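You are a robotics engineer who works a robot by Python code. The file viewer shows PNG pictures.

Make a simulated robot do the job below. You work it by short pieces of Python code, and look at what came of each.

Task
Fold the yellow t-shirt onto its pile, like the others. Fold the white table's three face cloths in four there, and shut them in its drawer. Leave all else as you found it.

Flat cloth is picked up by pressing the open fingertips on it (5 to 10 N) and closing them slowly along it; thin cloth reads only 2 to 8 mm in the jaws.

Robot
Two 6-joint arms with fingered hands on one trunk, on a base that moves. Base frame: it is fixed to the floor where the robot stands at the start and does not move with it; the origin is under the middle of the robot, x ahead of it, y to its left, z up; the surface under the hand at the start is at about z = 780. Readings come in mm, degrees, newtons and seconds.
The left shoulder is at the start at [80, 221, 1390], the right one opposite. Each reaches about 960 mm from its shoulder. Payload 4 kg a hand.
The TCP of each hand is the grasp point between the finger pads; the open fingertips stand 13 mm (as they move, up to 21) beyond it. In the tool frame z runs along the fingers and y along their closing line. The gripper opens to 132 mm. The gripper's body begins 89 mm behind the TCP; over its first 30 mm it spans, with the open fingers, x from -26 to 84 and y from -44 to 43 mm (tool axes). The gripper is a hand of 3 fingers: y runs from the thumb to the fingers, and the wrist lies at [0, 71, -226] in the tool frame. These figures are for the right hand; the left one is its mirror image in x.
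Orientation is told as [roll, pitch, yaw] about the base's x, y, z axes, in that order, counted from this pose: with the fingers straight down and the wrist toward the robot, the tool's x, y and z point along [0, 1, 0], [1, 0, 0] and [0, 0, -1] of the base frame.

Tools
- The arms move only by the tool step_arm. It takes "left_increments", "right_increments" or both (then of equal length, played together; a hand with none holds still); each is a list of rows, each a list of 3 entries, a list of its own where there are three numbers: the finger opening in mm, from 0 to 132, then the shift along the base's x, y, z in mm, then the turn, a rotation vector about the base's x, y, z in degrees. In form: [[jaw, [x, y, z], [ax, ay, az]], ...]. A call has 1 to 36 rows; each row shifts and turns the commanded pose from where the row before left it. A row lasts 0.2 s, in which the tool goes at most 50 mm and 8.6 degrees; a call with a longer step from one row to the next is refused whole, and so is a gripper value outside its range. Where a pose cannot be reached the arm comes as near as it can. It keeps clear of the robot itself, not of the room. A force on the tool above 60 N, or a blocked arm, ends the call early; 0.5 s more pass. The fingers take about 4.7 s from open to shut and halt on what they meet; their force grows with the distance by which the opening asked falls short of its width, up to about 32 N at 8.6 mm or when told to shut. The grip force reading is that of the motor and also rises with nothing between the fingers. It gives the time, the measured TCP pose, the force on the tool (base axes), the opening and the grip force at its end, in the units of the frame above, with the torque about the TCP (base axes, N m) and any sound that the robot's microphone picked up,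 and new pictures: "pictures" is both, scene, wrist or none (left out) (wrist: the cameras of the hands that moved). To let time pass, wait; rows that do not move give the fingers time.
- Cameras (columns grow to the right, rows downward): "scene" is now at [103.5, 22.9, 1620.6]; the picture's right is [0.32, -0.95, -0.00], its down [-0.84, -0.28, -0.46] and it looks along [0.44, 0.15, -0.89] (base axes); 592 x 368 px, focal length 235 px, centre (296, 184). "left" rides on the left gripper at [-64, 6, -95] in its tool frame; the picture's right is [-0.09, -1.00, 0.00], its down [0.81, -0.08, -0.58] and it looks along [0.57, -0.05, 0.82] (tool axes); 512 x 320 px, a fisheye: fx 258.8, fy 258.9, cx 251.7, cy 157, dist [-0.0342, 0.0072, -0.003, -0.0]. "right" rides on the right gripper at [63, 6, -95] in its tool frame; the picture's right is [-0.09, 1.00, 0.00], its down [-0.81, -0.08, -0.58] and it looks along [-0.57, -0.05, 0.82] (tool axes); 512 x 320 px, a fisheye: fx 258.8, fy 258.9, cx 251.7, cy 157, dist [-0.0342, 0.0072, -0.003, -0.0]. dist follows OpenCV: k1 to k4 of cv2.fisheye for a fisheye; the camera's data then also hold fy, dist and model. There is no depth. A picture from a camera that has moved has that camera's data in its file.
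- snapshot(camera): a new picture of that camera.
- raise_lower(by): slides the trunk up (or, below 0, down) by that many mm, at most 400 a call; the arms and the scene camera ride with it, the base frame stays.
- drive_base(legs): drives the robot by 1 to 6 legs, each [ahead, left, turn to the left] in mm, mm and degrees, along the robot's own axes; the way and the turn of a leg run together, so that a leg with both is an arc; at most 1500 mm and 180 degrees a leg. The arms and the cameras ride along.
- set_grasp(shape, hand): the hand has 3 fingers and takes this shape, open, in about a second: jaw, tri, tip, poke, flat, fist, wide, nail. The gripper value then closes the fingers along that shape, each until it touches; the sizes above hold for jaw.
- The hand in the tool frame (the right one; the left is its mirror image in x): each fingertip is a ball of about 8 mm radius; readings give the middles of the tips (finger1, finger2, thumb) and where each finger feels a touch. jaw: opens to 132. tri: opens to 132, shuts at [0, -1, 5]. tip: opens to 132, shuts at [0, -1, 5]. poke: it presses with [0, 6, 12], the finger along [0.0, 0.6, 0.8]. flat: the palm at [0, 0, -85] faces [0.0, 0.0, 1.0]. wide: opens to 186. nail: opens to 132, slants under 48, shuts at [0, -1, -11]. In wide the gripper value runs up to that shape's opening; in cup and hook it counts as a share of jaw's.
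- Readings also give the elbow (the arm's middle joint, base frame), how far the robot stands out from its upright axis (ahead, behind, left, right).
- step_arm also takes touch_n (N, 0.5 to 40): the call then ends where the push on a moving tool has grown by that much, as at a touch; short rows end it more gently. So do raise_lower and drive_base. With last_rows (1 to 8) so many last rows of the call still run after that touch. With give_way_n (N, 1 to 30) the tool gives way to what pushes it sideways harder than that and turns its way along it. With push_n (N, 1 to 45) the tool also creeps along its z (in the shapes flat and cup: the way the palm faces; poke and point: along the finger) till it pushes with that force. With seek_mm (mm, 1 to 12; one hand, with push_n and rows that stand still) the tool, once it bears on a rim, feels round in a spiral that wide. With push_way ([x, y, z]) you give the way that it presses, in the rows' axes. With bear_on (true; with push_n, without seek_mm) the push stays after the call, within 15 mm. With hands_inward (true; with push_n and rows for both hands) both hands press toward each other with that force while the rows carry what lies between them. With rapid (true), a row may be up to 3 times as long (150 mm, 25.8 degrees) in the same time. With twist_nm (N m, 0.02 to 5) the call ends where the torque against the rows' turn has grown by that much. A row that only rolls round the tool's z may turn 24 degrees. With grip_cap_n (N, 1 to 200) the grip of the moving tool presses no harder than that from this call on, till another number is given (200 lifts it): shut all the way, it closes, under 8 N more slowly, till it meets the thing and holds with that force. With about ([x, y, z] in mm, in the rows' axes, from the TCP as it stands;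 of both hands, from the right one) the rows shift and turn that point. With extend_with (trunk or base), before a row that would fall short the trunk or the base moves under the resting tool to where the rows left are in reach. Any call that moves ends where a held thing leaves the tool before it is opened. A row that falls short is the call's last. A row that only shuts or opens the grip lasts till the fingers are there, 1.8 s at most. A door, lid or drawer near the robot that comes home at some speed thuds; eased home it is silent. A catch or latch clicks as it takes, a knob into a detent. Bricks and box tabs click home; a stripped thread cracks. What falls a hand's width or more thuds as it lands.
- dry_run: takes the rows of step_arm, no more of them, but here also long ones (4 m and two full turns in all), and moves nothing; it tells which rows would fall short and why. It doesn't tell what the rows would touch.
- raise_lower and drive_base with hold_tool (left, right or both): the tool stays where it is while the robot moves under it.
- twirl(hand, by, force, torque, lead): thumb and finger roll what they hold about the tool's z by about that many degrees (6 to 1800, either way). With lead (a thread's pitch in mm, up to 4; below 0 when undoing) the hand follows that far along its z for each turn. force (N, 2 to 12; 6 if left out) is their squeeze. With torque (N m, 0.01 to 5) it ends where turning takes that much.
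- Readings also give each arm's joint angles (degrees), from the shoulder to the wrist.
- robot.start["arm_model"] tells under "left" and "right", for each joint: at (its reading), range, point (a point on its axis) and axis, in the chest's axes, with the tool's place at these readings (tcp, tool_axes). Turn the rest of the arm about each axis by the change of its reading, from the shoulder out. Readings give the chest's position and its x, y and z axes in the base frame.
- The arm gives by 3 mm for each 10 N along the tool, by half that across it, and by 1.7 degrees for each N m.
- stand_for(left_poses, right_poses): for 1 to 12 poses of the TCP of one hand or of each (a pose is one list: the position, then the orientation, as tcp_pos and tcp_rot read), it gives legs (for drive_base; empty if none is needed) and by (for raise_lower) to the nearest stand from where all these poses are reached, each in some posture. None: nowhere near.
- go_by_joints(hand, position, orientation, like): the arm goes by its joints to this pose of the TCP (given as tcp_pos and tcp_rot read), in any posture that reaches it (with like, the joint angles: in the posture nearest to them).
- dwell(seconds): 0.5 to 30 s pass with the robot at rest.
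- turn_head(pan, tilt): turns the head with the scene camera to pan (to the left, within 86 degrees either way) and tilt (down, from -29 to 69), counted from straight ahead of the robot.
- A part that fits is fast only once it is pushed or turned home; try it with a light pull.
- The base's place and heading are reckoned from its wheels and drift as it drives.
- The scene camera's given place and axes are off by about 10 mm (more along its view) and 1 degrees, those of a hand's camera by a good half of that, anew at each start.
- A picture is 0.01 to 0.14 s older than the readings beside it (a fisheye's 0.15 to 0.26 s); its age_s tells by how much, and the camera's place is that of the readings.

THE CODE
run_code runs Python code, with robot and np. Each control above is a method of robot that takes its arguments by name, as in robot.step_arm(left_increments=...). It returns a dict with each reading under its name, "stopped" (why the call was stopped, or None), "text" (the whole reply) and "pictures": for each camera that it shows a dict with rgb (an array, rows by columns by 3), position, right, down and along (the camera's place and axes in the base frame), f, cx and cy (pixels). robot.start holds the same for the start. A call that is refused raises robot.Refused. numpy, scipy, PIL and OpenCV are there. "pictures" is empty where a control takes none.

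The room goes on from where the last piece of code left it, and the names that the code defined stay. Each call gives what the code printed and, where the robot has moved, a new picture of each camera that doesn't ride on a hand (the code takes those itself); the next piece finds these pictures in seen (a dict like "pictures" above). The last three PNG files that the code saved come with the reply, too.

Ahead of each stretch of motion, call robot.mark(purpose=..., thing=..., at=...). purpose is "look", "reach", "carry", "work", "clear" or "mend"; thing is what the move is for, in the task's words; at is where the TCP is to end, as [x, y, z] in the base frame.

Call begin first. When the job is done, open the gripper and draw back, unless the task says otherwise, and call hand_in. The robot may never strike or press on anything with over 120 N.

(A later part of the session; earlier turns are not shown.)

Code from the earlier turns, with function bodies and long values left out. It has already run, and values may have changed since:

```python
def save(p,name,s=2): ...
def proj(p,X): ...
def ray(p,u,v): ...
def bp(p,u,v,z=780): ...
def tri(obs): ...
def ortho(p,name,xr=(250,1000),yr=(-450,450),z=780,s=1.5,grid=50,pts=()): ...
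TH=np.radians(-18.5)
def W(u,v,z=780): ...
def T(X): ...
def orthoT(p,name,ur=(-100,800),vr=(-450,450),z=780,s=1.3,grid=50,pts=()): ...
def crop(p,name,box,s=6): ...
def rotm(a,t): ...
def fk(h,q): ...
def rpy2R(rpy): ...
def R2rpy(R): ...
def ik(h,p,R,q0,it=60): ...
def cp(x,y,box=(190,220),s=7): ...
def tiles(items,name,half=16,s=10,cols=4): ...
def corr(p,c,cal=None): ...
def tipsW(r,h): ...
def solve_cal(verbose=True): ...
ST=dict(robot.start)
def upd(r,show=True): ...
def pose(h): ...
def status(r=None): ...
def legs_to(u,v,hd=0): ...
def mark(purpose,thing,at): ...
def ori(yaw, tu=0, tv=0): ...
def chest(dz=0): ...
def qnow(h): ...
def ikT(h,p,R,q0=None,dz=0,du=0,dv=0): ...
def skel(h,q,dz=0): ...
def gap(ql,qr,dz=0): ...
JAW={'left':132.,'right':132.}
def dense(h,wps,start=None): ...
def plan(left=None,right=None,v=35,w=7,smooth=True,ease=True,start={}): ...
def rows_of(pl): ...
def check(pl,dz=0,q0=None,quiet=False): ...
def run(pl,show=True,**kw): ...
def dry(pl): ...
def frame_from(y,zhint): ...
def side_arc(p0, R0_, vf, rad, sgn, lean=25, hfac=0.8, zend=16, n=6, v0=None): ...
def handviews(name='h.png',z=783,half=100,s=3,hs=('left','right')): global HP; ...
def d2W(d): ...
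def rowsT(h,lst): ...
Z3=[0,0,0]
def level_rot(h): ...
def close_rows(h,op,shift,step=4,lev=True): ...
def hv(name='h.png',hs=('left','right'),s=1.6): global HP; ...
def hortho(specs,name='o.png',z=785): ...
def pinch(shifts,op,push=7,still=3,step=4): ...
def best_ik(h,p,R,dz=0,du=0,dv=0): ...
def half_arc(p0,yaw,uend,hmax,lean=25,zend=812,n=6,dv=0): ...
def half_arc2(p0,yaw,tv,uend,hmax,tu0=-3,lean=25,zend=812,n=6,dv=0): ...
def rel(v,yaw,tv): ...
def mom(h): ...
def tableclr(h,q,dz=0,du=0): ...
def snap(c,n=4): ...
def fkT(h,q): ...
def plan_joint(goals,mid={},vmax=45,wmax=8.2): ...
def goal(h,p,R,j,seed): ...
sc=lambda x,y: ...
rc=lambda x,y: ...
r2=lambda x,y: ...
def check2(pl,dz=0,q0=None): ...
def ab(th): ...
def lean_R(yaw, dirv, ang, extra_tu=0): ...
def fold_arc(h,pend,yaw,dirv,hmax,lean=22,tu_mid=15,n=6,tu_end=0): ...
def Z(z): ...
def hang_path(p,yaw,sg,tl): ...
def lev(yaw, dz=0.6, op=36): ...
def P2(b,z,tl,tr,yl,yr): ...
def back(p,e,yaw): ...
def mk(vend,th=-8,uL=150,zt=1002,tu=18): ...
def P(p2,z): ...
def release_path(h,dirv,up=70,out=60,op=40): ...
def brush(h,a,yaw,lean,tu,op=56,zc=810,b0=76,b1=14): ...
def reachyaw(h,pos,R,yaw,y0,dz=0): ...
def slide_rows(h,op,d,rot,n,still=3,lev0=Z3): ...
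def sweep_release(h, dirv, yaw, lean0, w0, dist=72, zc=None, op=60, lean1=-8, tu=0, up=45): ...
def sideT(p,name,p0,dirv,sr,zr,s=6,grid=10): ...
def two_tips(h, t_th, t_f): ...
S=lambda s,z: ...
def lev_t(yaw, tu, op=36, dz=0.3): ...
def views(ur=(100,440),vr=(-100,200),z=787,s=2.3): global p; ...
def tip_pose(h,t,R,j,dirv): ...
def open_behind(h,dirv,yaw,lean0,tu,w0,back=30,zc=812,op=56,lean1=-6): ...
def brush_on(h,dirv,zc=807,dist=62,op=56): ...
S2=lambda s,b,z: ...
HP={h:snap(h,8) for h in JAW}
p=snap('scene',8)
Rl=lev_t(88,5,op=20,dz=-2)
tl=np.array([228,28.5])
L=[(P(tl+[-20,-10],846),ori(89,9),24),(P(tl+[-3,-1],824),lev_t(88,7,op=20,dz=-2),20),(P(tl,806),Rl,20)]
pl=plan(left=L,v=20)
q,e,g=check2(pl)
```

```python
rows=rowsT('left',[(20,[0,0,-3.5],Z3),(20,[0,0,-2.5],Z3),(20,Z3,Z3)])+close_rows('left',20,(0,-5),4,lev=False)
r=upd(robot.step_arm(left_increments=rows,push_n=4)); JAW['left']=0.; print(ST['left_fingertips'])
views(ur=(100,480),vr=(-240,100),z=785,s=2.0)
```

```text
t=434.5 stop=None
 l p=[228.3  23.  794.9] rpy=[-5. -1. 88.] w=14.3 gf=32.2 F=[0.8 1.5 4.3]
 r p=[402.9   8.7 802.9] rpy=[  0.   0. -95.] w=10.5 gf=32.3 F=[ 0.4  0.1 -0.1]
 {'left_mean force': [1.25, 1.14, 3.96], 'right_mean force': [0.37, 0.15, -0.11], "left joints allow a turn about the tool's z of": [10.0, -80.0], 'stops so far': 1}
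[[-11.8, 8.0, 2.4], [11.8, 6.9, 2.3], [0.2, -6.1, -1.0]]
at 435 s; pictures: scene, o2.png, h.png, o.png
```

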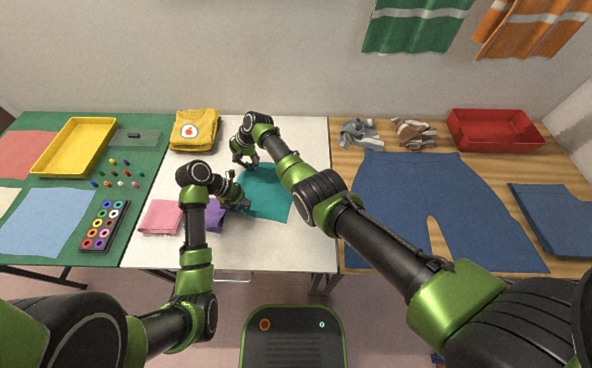

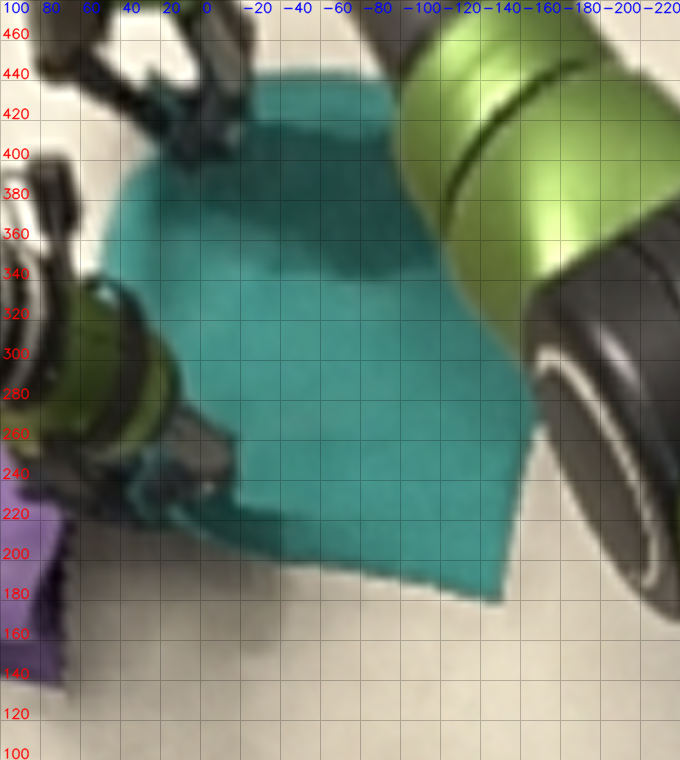

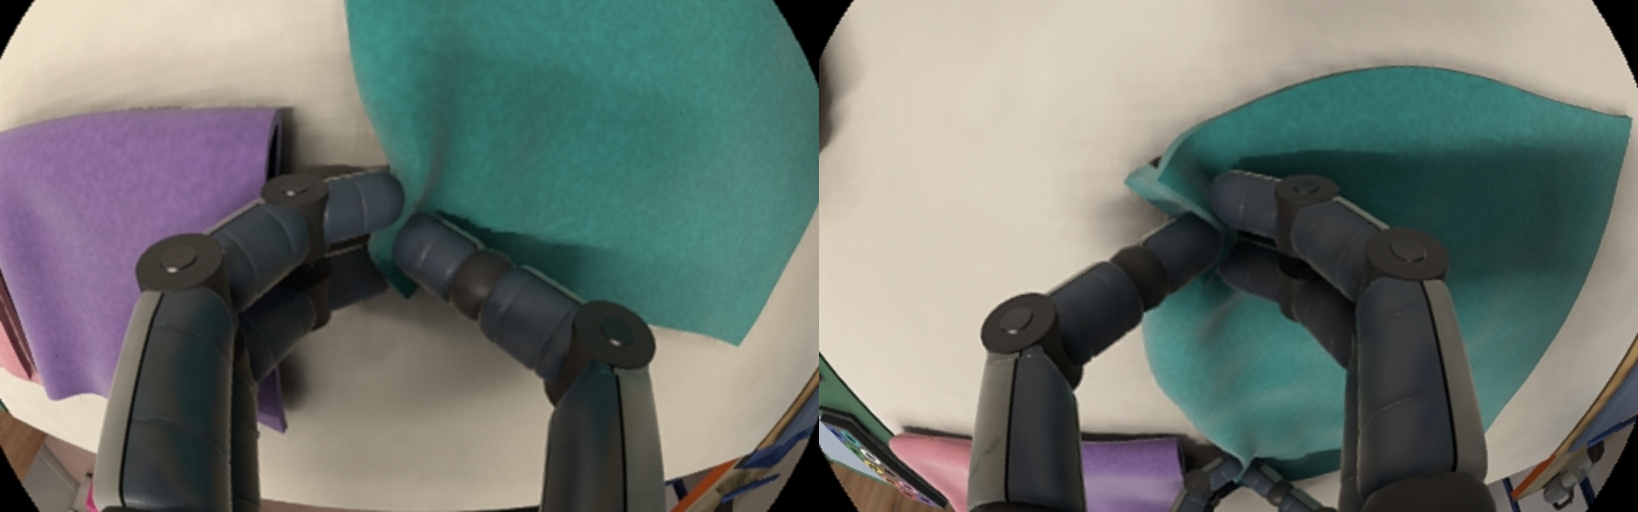

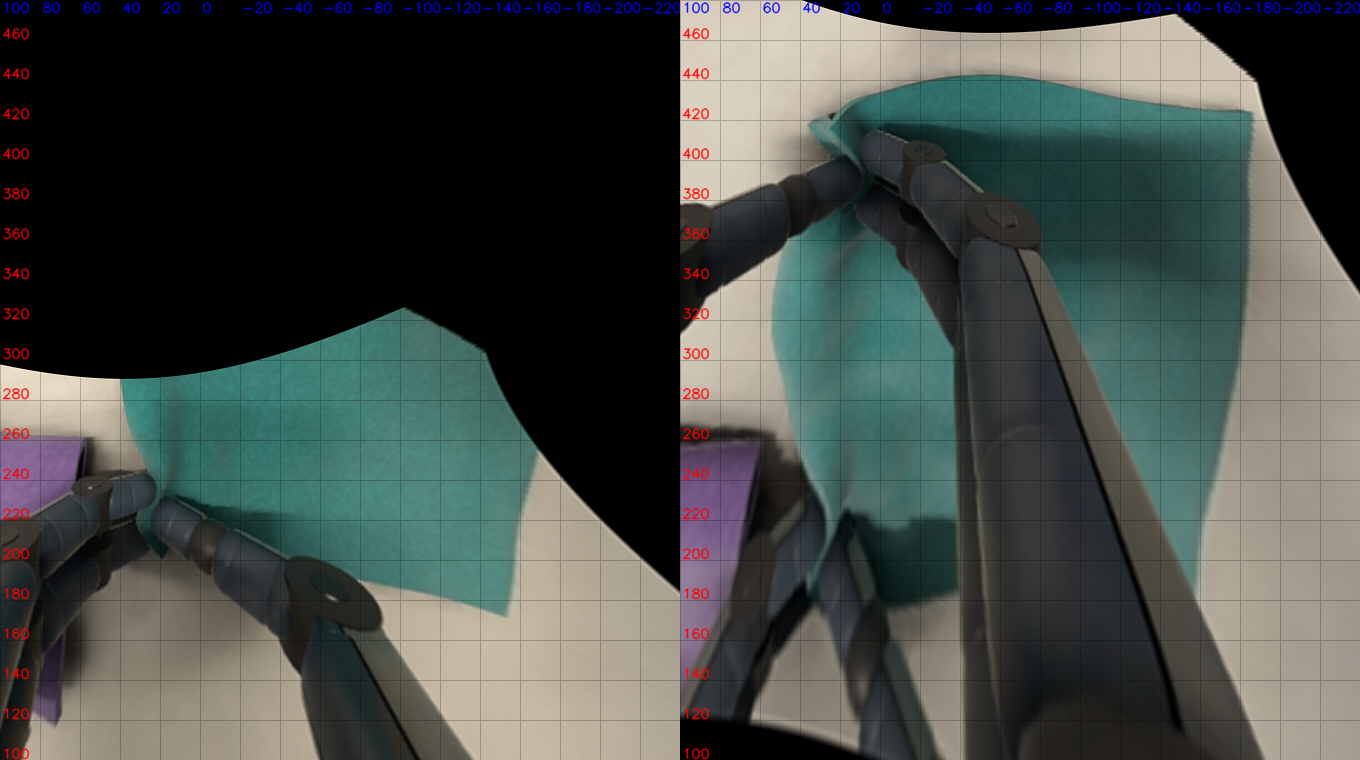

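```python
th=-7.2;A_,B_=ab(th); C0=np.array([172,-154.])
eL=C0+A_*24+B_*74; eR=C0+A_*222+B_*63
L=fold_arc('left',P(eL,812),82,-B_,56,lean=18,tu_mid=8,tu_end=5)
R=fold_arc('right',P(eR,812),-90+th,-B_,58,lean=18,tu_mid=0)
pl=plan(left=L,right=R,v=22,w=5); q,e,g=check2(pl)
if e<3 and g>10:
    mark('work','teal face cloth',P(eL,812)); run(pl); views(ur=(130,470),vr=(-220,80))
```

```text
rows 11 {'left': {'err': np.float64(0.1), 'margin': 5, 'dq': 5, 'q': [-20.0, 5.0, 113.0, 21.0, -107.0, 108.0]}, 'right': {'err': np.float64(0.1), 'margin': 30, 'dq': 8, 'q': [-13.0, 32.0, 66.0, 54.0, -76.0, 109.0]}} gap 57 umax 489
  table clearance 93
t=437.2 stop=None
 l p=[205.2 -84.5 811.9] rpy=[ -5. -18.  84.] w=13.6 gf=31.6 F=[ 3.3 -0.6  1.7]
 r p=[ 399.2 -120.   812.3] rpy=[  0.  18. -97.] w=10.5 gf=32.1 F=[-2.   0.4 -0.6]
 {"left joints allow a turn about the tool's z of": [10.0, -70.0], "right joints allow a turn about the tool's z of": [50.0, -290.0], 'stops so far': 1}
at 437 s; pictures: scene, o2.png, h.png, o.png
```

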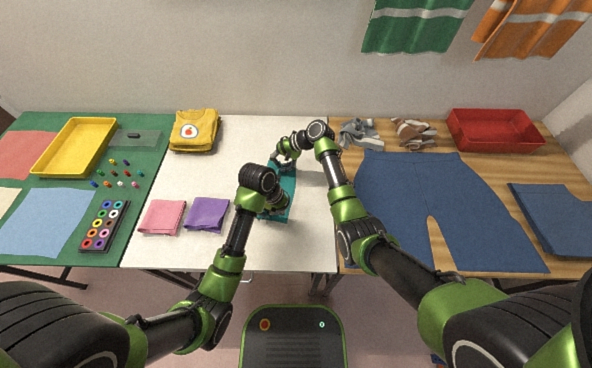

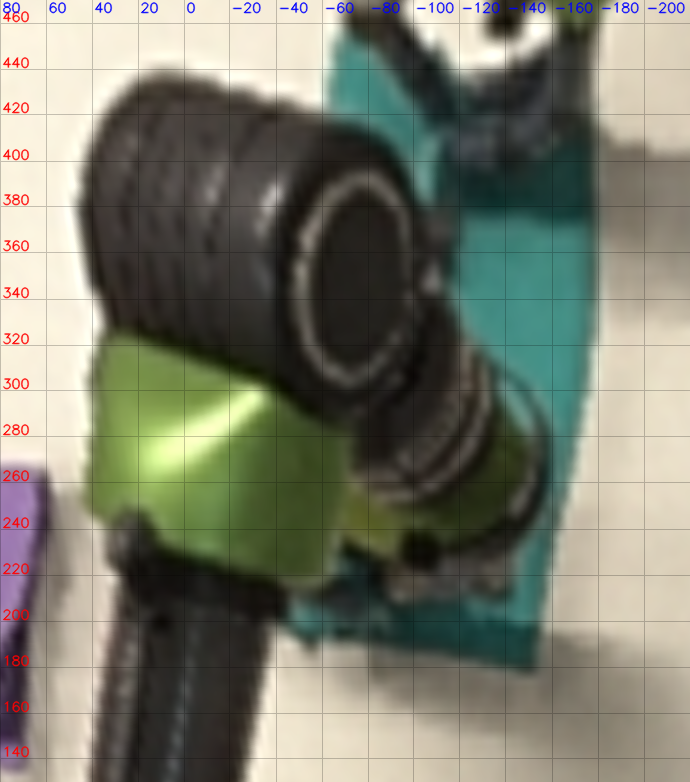

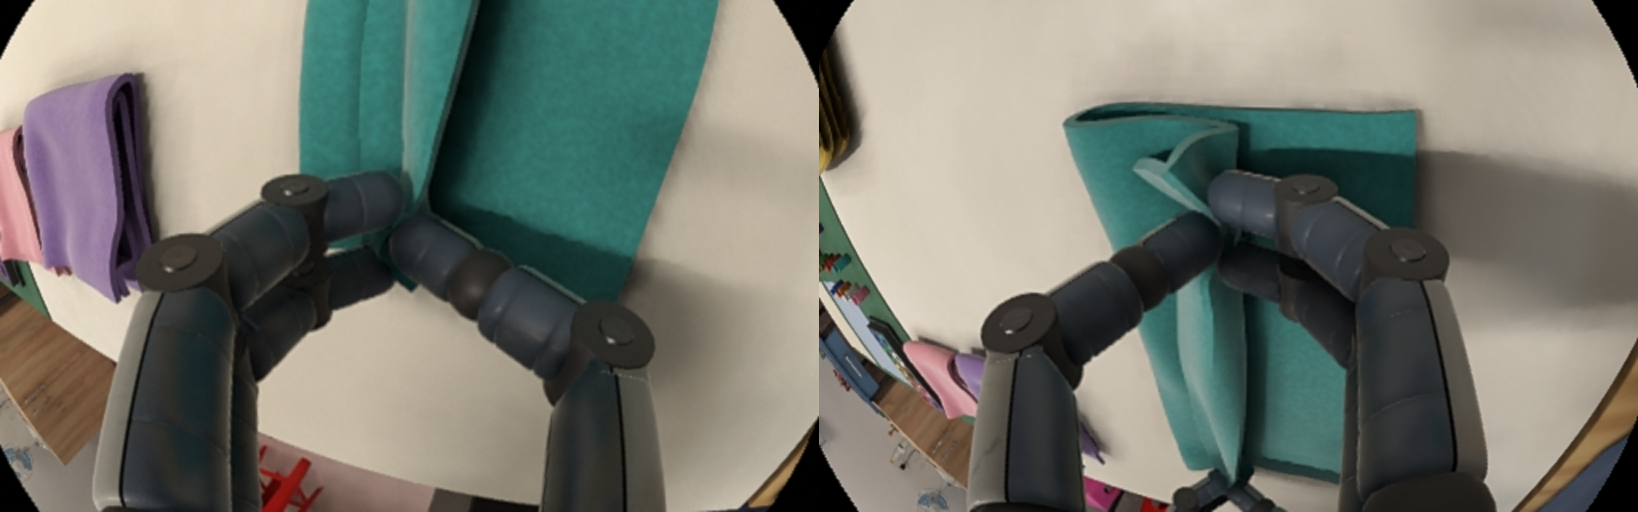

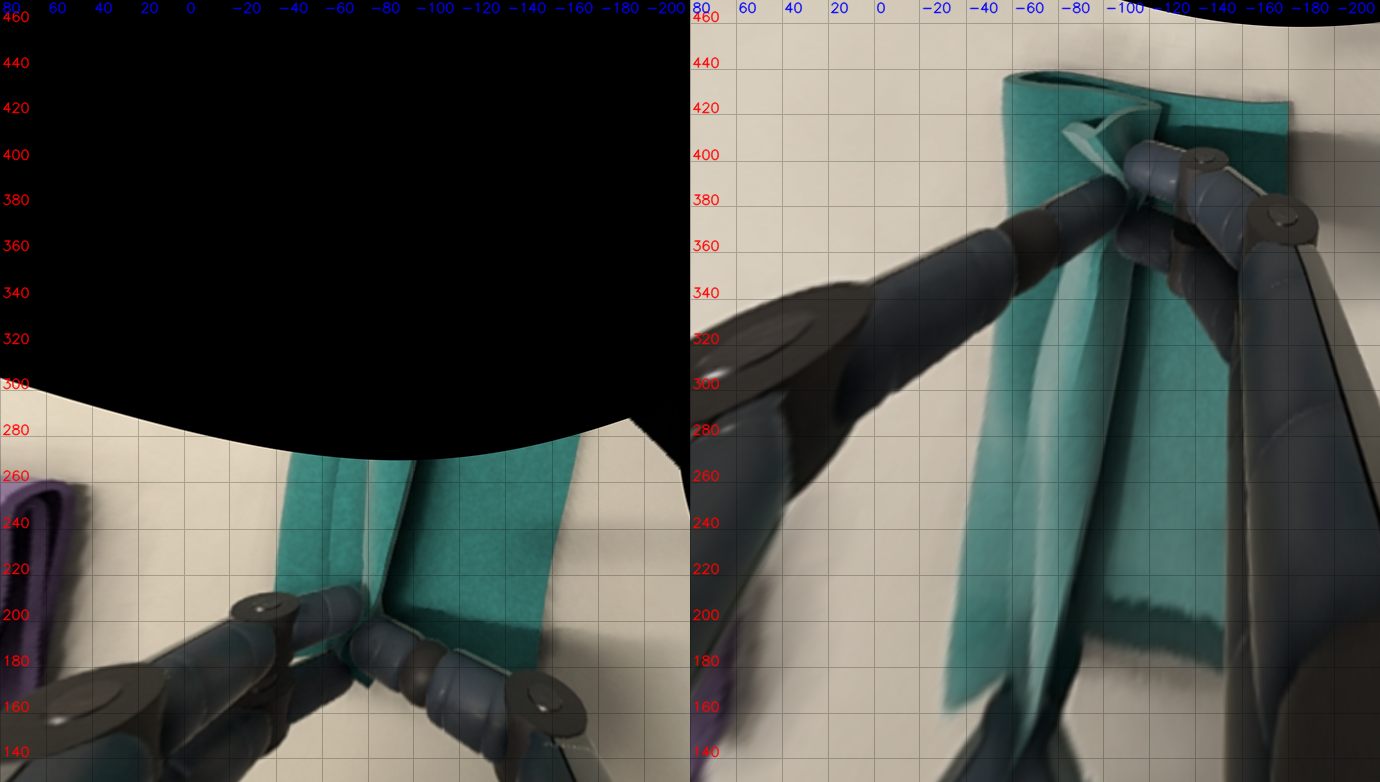

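```python
JAW['left']=12.;JAW['right']=10.
pl=plan(left=open_behind('left',-B_,84,18,8,12,back=31,zc=814),right=open_behind('right',-B_,-90+th,18,0,10,back=29,zc=813),v=18,w=5,ease=False); q,e,g=check2(pl)
if e<3 and g>10:
    mark('clear','teal face cloth',pl['left'][0][-1]); run(pl); views(ur=(130,470),vr=(-220,80),z=795)
    for h in JAW: print([T(x).round(1) for x in tipsW(ST,h)])
```

```text
rows 8 {'left': {'err': np.float64(0.0), 'margin': 10, 'dq': 4, 'q': [-7.0, 1.0, 115.0, 47.0, -104.0, 103.0]}, 'right': {'err': np.float64(0.0), 'margin': 32, 'dq': 3, 'q': [-21.0, 39.0, 61.0, 29.0, -83.0, 120.0]}} gap 80 umax 486
  table clearance 100
t=439.3 stop=None
 l p=[204.2 -88.  823.8] rpy=[-8.  5. 83.] w=54.9 gf=0.1 F=[1.  0.4 0.2]
 r p=[ 399.5 -126.   823.4] rpy=[ -0.  -6. -97.] w=55.6 gf=0.0 F=[-0.2  0.  -1. ]
 {"left joints allow a turn about the tool's z of": [10.0, -70.0], "right joints allow a turn about the tool's z of": [50.0, -60.0], 'stops so far': 1}
[array([220.9, -54.1, 817.2]), array([197.7, -51.5, 813.6]), array([ 200.4, -124.8,  822.3])]
[array([ 407. , -164.5,  822.1]), array([ 383.6, -160.6,  823. ]), array([403.6, -90.4, 815.1])]
at 439 s; pictures: scene, o2.png, h.png, o.png
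```

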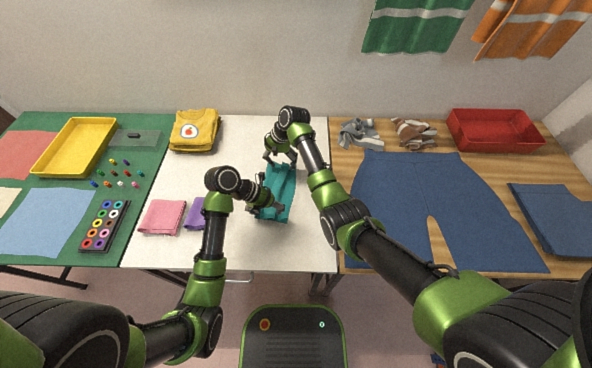

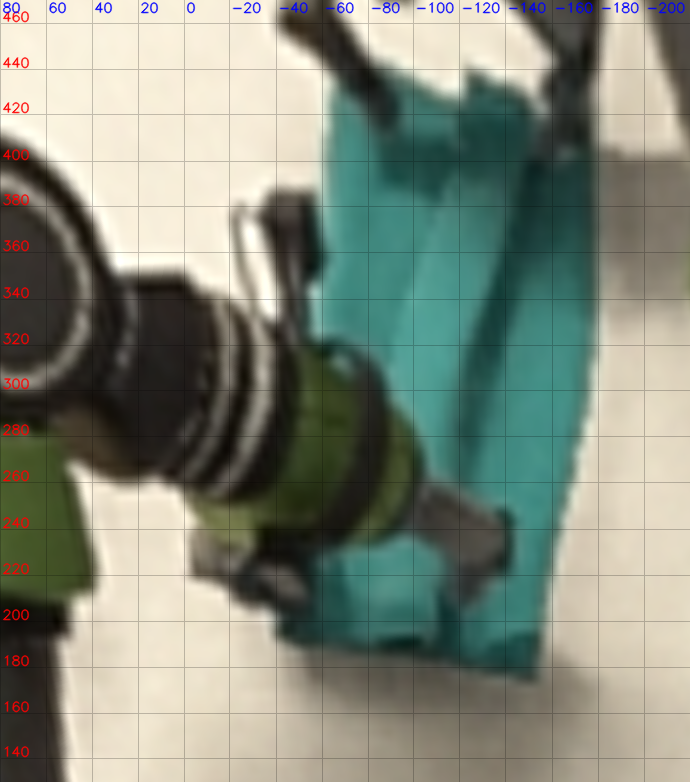

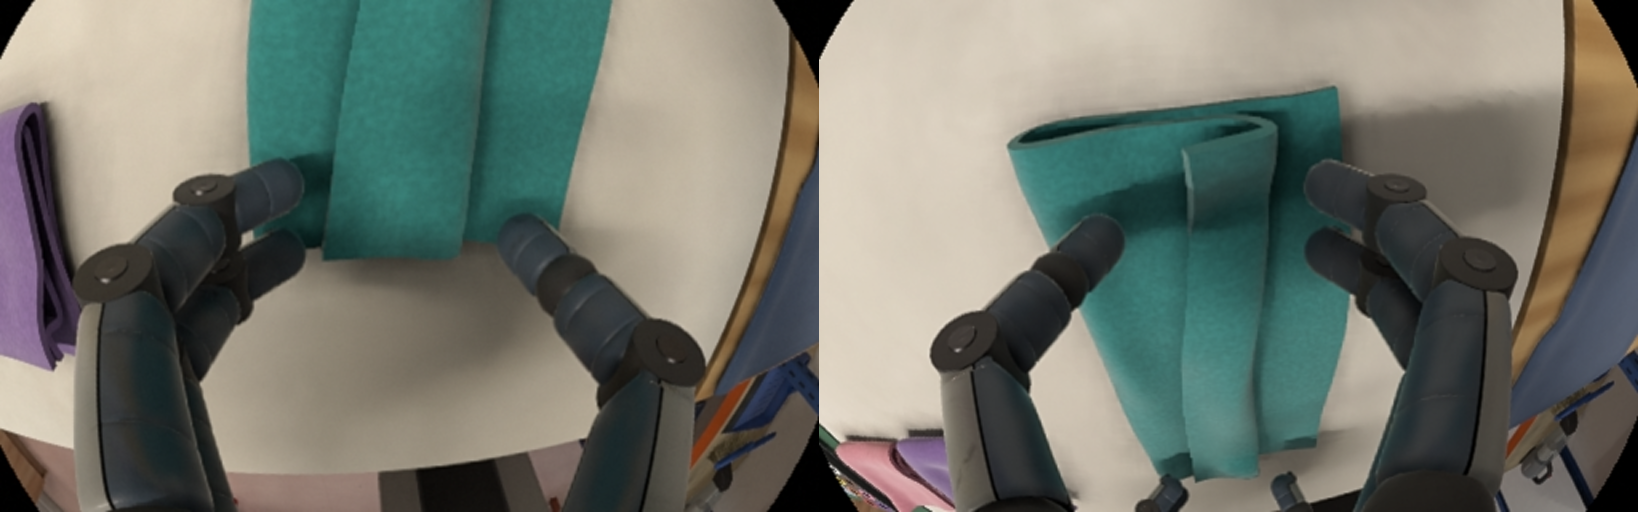

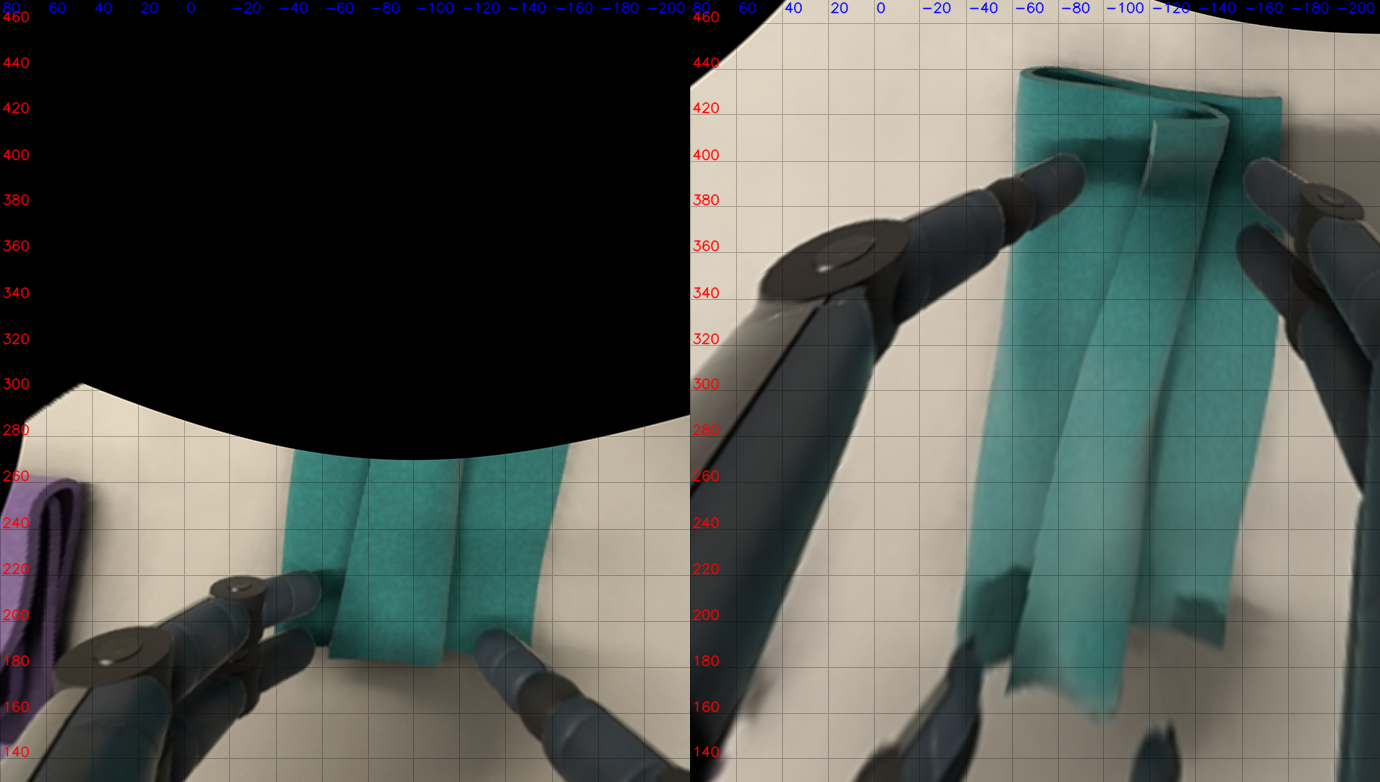

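```python
def brush_pts(h,dirv,pts,op=56):
    p0,R_0=pose(h); sgn=1 if R_0[:2,1]@np.array(dirv)<0 else -1; t0=p0+R_0@np.array([0,sgn*(op/2+8),5]); d=np.array(dirv)
    return [tip_pose(h,P(t0[:2]+d*s,z),R_0,op,dirv) for s,z in pts]
JAW['left']=JAW['right']=56.
pl=plan(left=brush_pts('left',-B_,((4,811),(20,809),(62,808),(92,805),(104,812),(112,855))),right=brush_pts('right',-B_,((8,811),(24,807),(60,806),(86,803),(98,810),(108,855))),v=16,w=5); q,e,g=check2(pl)
if e<3 and g>10:
    mark('work','teal face cloth',pl['left'][0][-1]); run(pl); views(ur=(130,470),vr=(-240,60),z=790)
```

```text
rows 12 {'left': {'err': np.float64(0.3), 'margin': 12, 'dq': 2, 'q': [-24.0, 5.0, 117.0, 41.0, -98.0, 118.0]}, 'right': {'err': np.float64(0.3), 'margin': 17, 'dq': 2, 'q': [-11.0, 33.0, 79.0, 32.0, -98.0, 119.0]}} gap 43 umax 486
  table clearance 99
t=442.8 stop=None
 l p=[ 189.7 -199.5  863.1] rpy=[-8.  5. 83.] w=54.9 gf=0.1 F=[1.1 0.6 0. ]
 r p=[ 386.1 -233.7  863.6] rpy=[ -0.  -6. -97.] w=55.6 gf=0.1 F=[ 0.2  0.4 -1.2]
 {"left joints allow a turn about the tool's z of": [20.0, -50.0], "right joints allow a turn about the tool's z of": [50.0, -30.0], 'stops so far': 1}
at 443 s; pictures: scene, o2.png, h.png, o.png
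```

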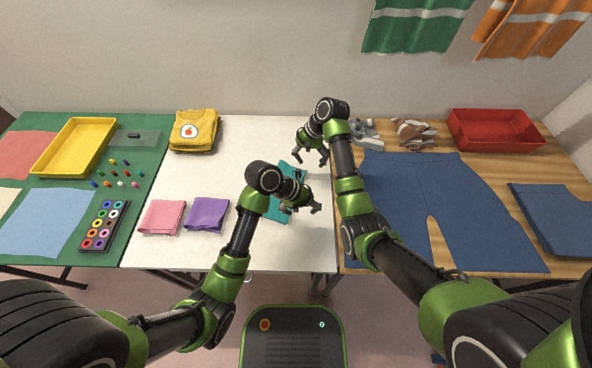

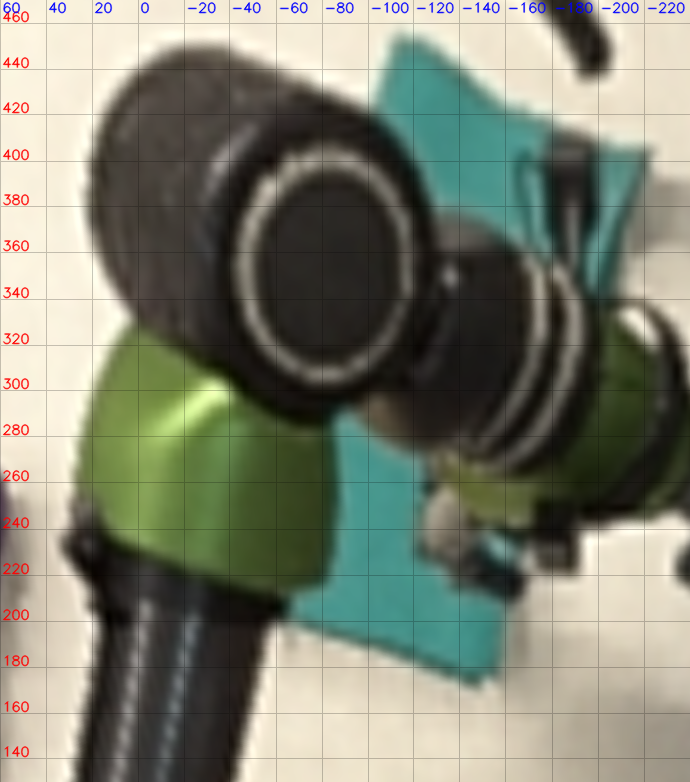

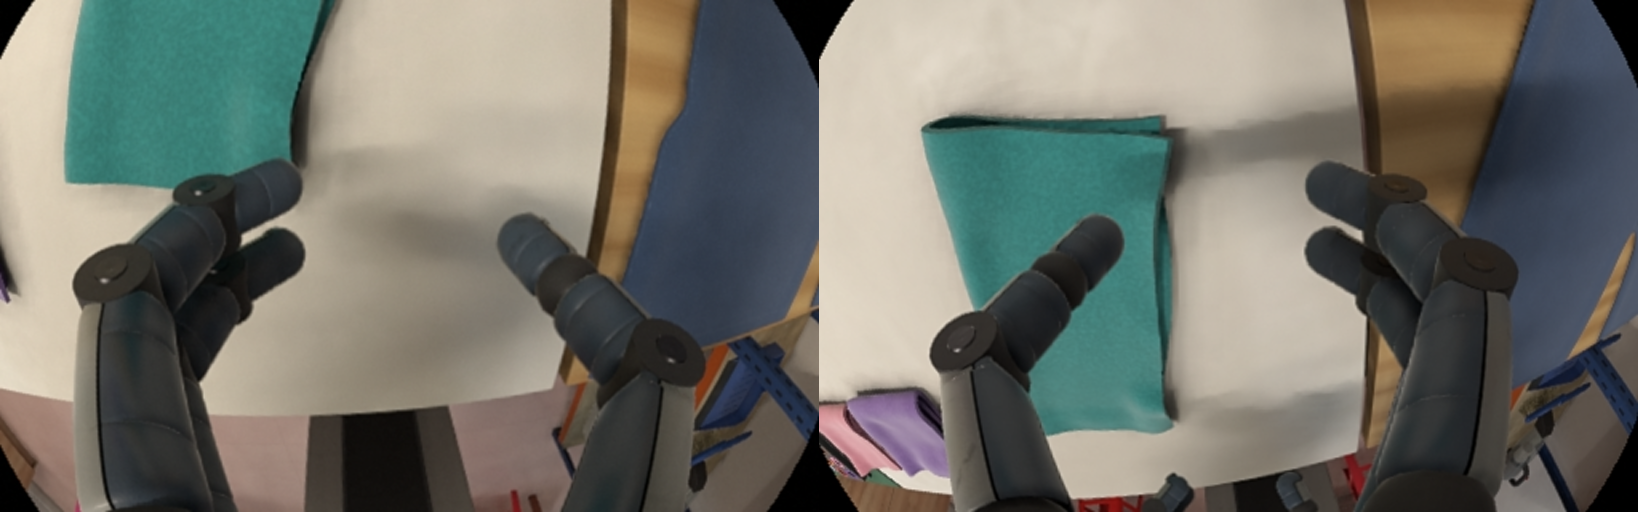

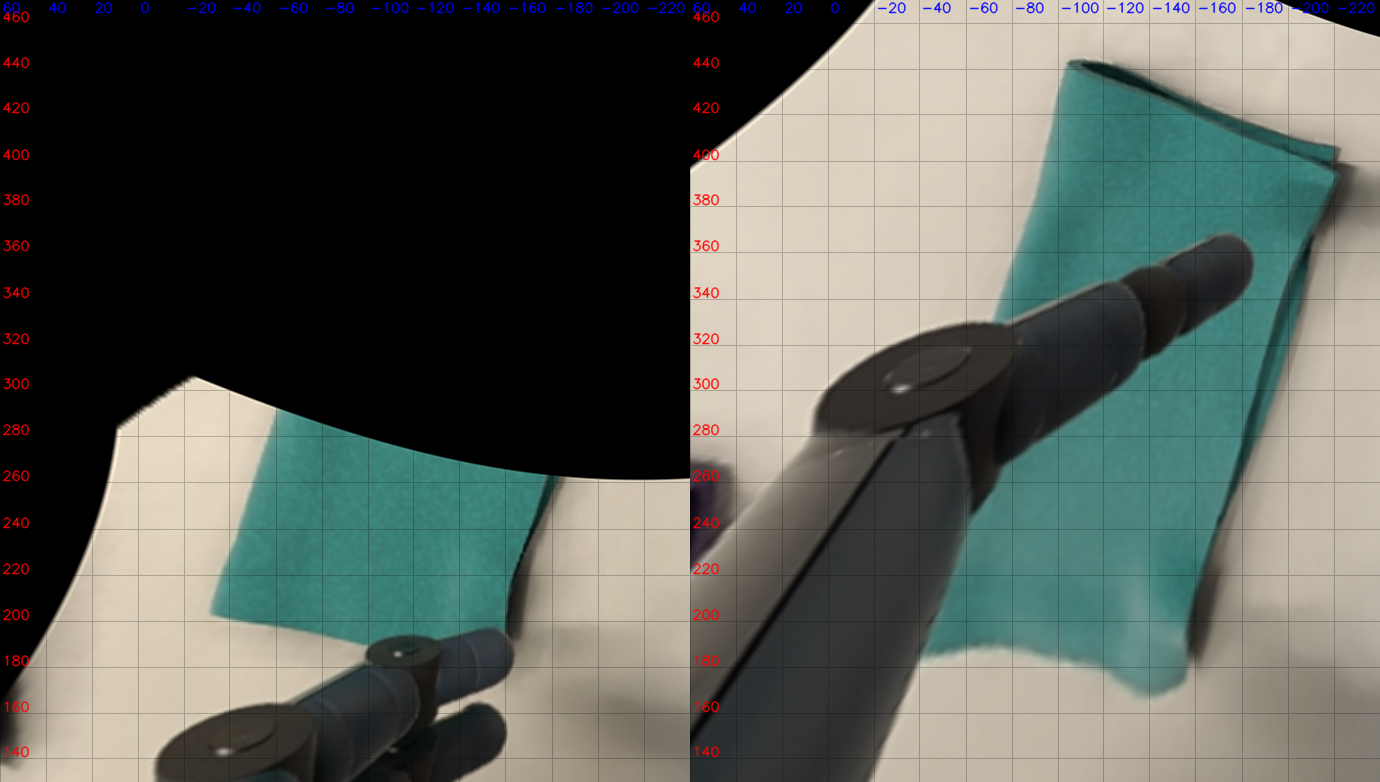

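```python
th=-17.1;A_,B_=ab(th); Fm=np.array([422,-164.]); tgt=Fm-A_*38
mark('reach','teal face cloth',P(tgt,800))
lg=legs_to(-256,-322,1.3); print(lg)
r=upd(robot.drive_base(legs=lg)); x,y,a=ST['robot x, y, heading']; print(T(np.array([x,y,0])),a-np.degrees(TH))
p=snap('scene',6); orthoT(p,'o.png',ur=(100,500),vr=(-300,100),z=789,s=2.2,grid=20)
JAW['left']=56.
Rf=lev(180+th,op=44)
L=[(P([240,-230],872),ori(112,6),50),(P(tgt+[-30,-5],850),ori(152,1),44),(P(tgt,825),Rf,44),(P(tgt,808),Rf,44)]
pl=plan(left=L,v=35,w=7.5); q,e,g=check2(pl)
```

```text
[[-5.073352430150187, -139.9910867800767, 0.0]]
t=444.9 stop=None
 l p=[ 187.  -335.9  862.7] rpy=[-8.  5. 83.] w=55.3 gf=0.2 F=[ 0.8  0.9 -0.1]
 r p=[ 383.2 -370.   863.5] rpy=[ -0.  -6. -97.] w=55.6 gf=0.0 F=[ 0.   0.  -0.8]
 {'stops so far': 1}
[-258.65625091 -322.43510024    0.        ] 1.3999999999999986
rows 14 {'left': {'err': np.float64(0.2), 'margin': 5, 'dq': 7, 'q': [-5.0, 22.0, 87.0, 8.0, -71.0, 167.0]}} gap 53 umax 426
  table clearance 99
at 445 s; pictures: scene, o.png
```

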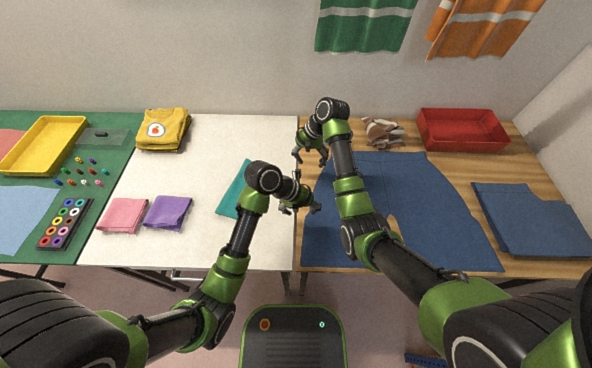

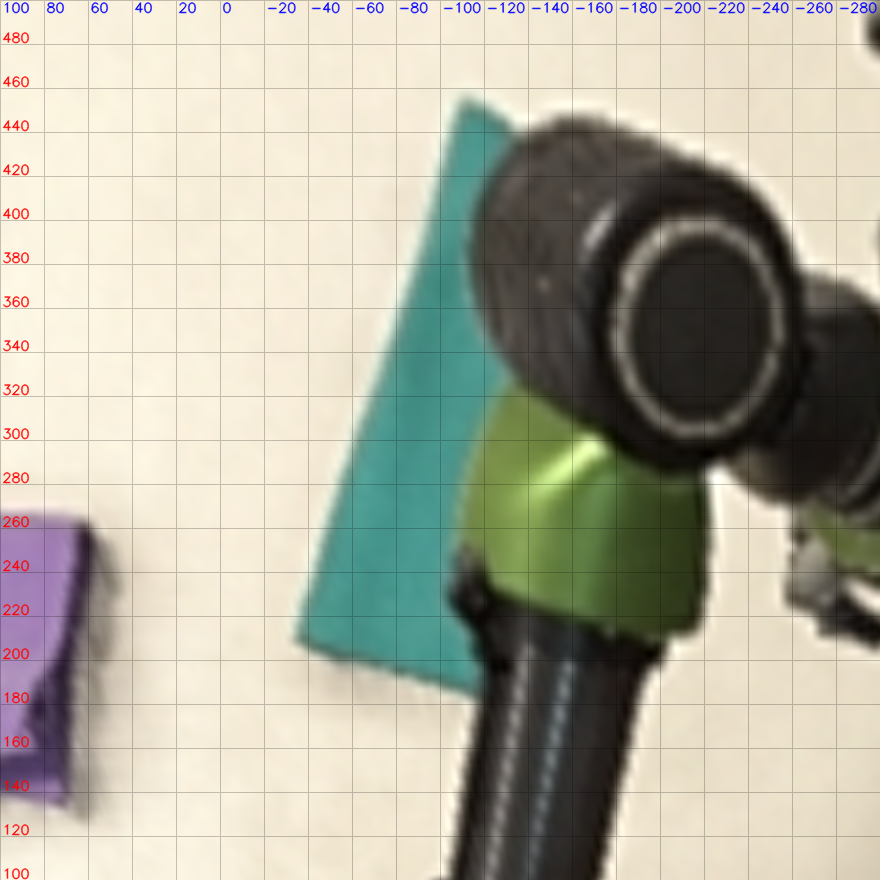

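```python
if e<3 and g>10:
    run(pl); handviews('h.png',z=791,half=110,s=3.2,hs=('left',)); print([T(x).round(1) for x in tipsW(ST,'left')])
```

```text
t=448.2 stop=None
 l p=[ 385.5 -153.3  807.7] rpy=[  0.  -2. 163.] w=44.4 gf=0.0 F=[ 0.3 -0.4  1.2]
 r p=[ 383.  -370.1  863.4] rpy=[ -0.  -6. -97.] w=55.6 gf=0.0 F=[ 0.2  0.1 -0.2]
 {"left joints allow a turn about the tool's z of": [100.0, 0.0], 'stops so far': 1}
[array([ 359.9, -132.8,  804. ]), array([ 352.6, -155.2,  804.2]), array([ 415.9, -162.2,  802.7])]
at 448 s; pictures: scene, h.png
```

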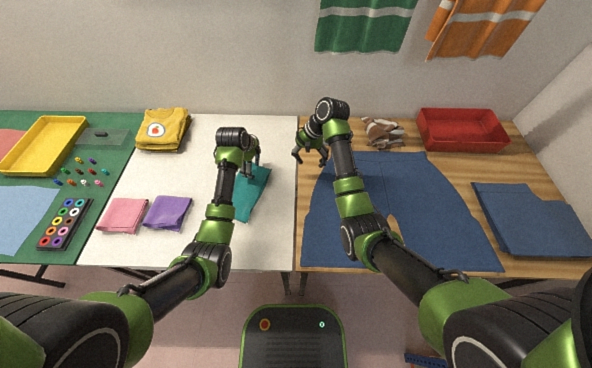

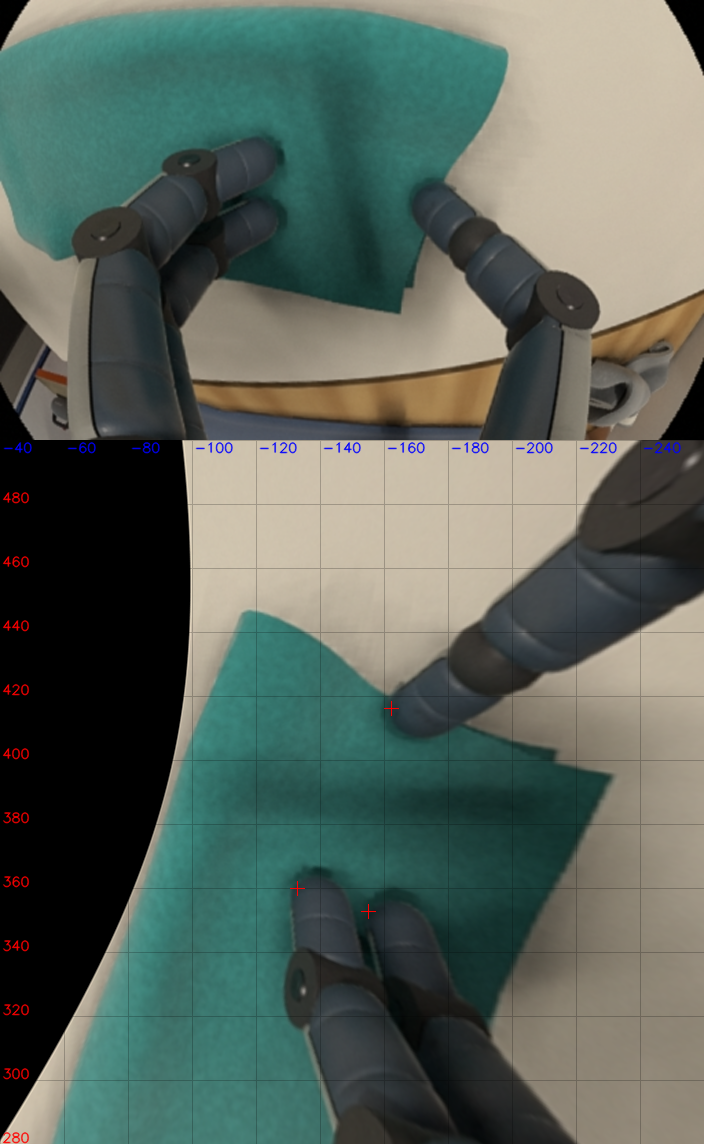

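```python
rows=rowsT('left',[(44,np.r_[-A_*3,-3],Z3)]+[(44,Z3,Z3)]*4)+close_rows('left',44,-A_*19,4,lev=False)
r=upd(robot.step_arm(left_increments=rows,push_n=8)); JAW['left']=0.
p=snap('scene'); orthoT(p,'o2.png',ur=(100,500),vr=(-300,100),z=789,s=2.2,grid=20)
handviews('h.png',z=791,half=110,s=3.2,hs=('left',)); print(ST['left_fingertips'])
HP['right']=snap('right',6); orthoT(HP['right'],'o.png',ur=(100,500),vr=(-300,100),z=789,s=2.2,grid=20)
```

```text
t=452.3 stop=None
 l p=[ 365.2 -146.5  796.6] rpy=[  0.  -2. 163.] w=15.7 gf=32.6 F=[ 2.5 -0.9  7.8]
 r p=[ 383.  -370.3  863.6] rpy=[ -0.  -6. -97.] w=55.6 gf=0.0 F=[-0.2  0.  -0.3]
 {'left_mean force': [1.78, -1.56, 6.89], 'right_mean force': [-0.01, 0.15, -0.54], "left joints allow a turn about the tool's z of": [90.0, 0.0], 'stops so far': 1}
[[-12.2, 10.4, 2.4], [12.4, 9.2, 1.9], [0.1, -8.9, -0.4]]
at 452 s; pictures: scene, o2.png, h.png, o.png
```

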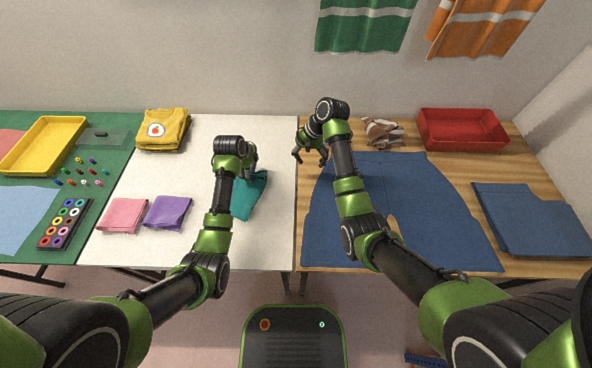

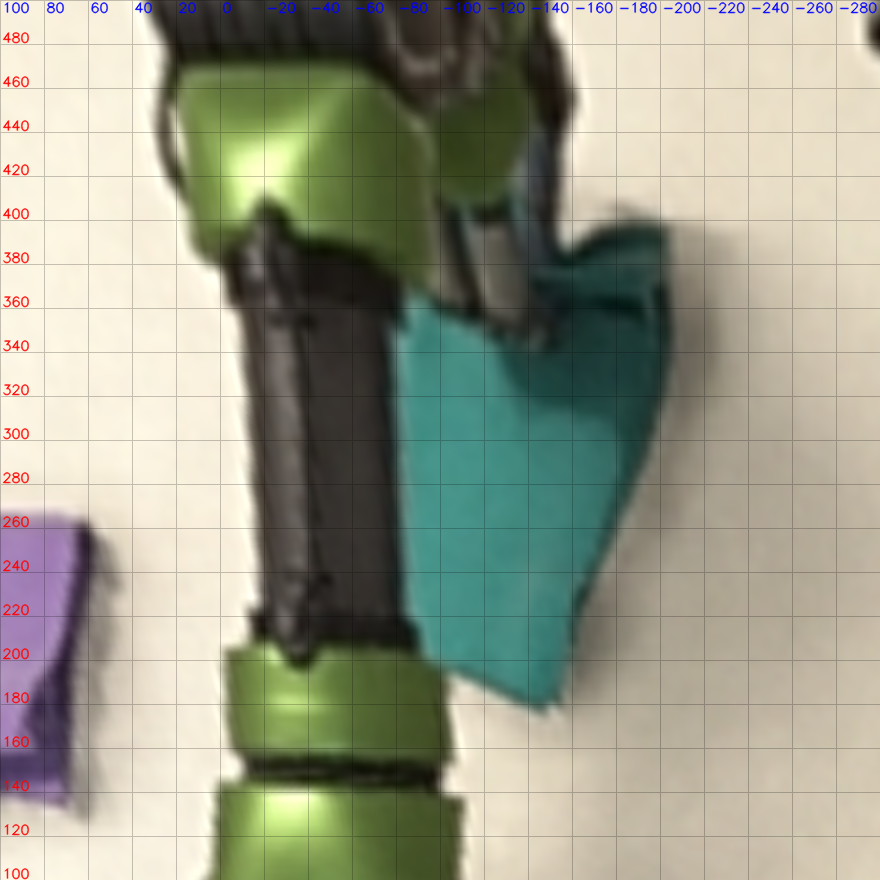

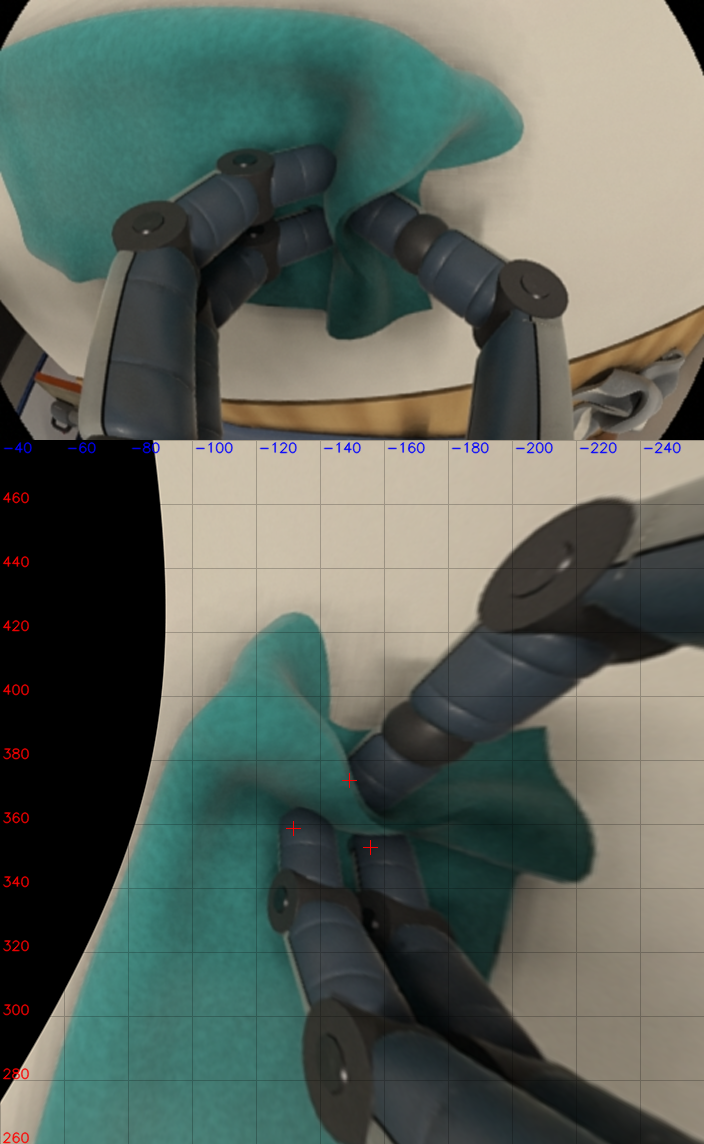

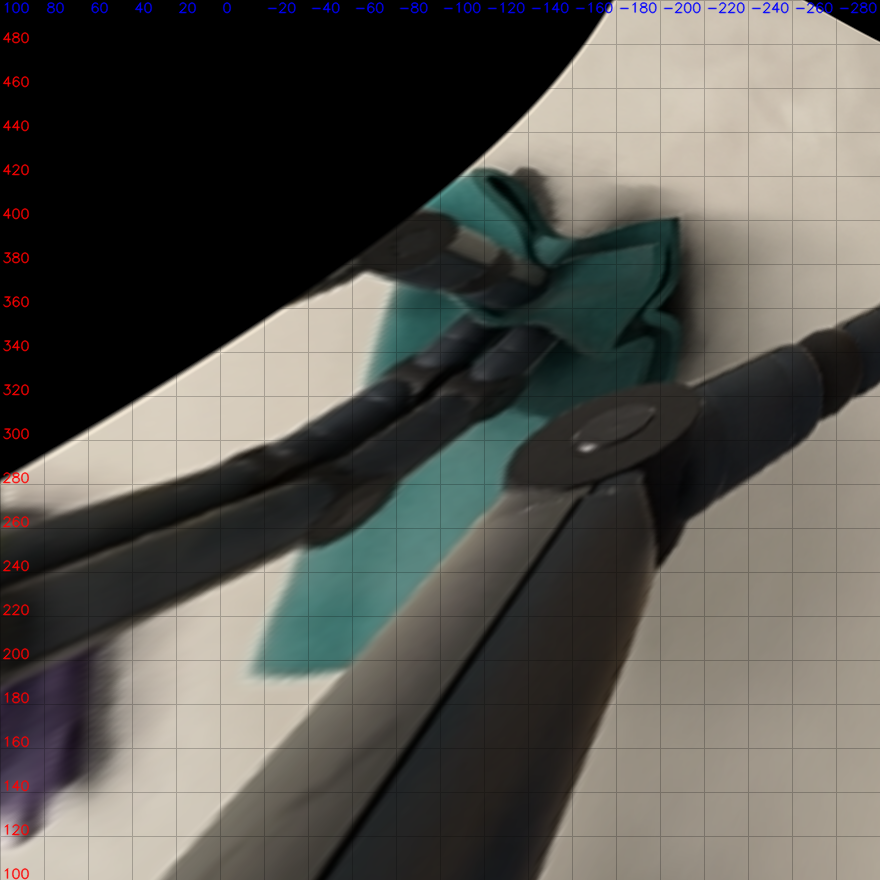

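```python
th=-18.2;A_,B_=ab(th); Nm=np.array([198,-91.5]); e2=Nm+A_*71
L=fold_arc('left',P(e2,824),161,-A_,58,lean=20,tu_mid=0)
pl=plan(left=L,v=18,w=5); q,e,g=check2(pl)
if e<3 and g>10:
    mark('work','teal face cloth',P(e2,824)); run(pl)
    handviews('h.png',z=791,half=110,s=3.2,hs=('left',))
    p=snap('scene'); orthoT(p,'o2.png',ur=(120,400),vr=(-240,40),z=790,s=2.8,grid=20)
    HP['right']=snap('right',8); sideT(HP['right'],'b.png',Nm-B_*58,A_,(-40,170),(765,885),s=5)
```

```text
rows 12 {'left': {'err': np.float64(0.2), 'margin': 5, 'dq': 5, 'q': [4.0, -8.0, 120.0, 25.0, -57.0, 153.0]}} gap 130 umax 404
  table clearance 94
t=455.2 stop=None
 l p=[ 264.1 -113.4  820.8] rpy=[ -0.  20. 161.] w=14.3 gf=32.2 F=[ 0.2 -0.6  1.4]
 r p=[ 383.3 -370.   863.5] rpy=[ -0.  -6. -97.] w=55.6 gf=0.1 F=[-0.   0.1 -0.7]
 {"left joints allow a turn about the tool's z of": [90.0, -10.0], 'stops so far': 1}
at 455 s; pictures: scene, h.png, o2.png, b.png
```

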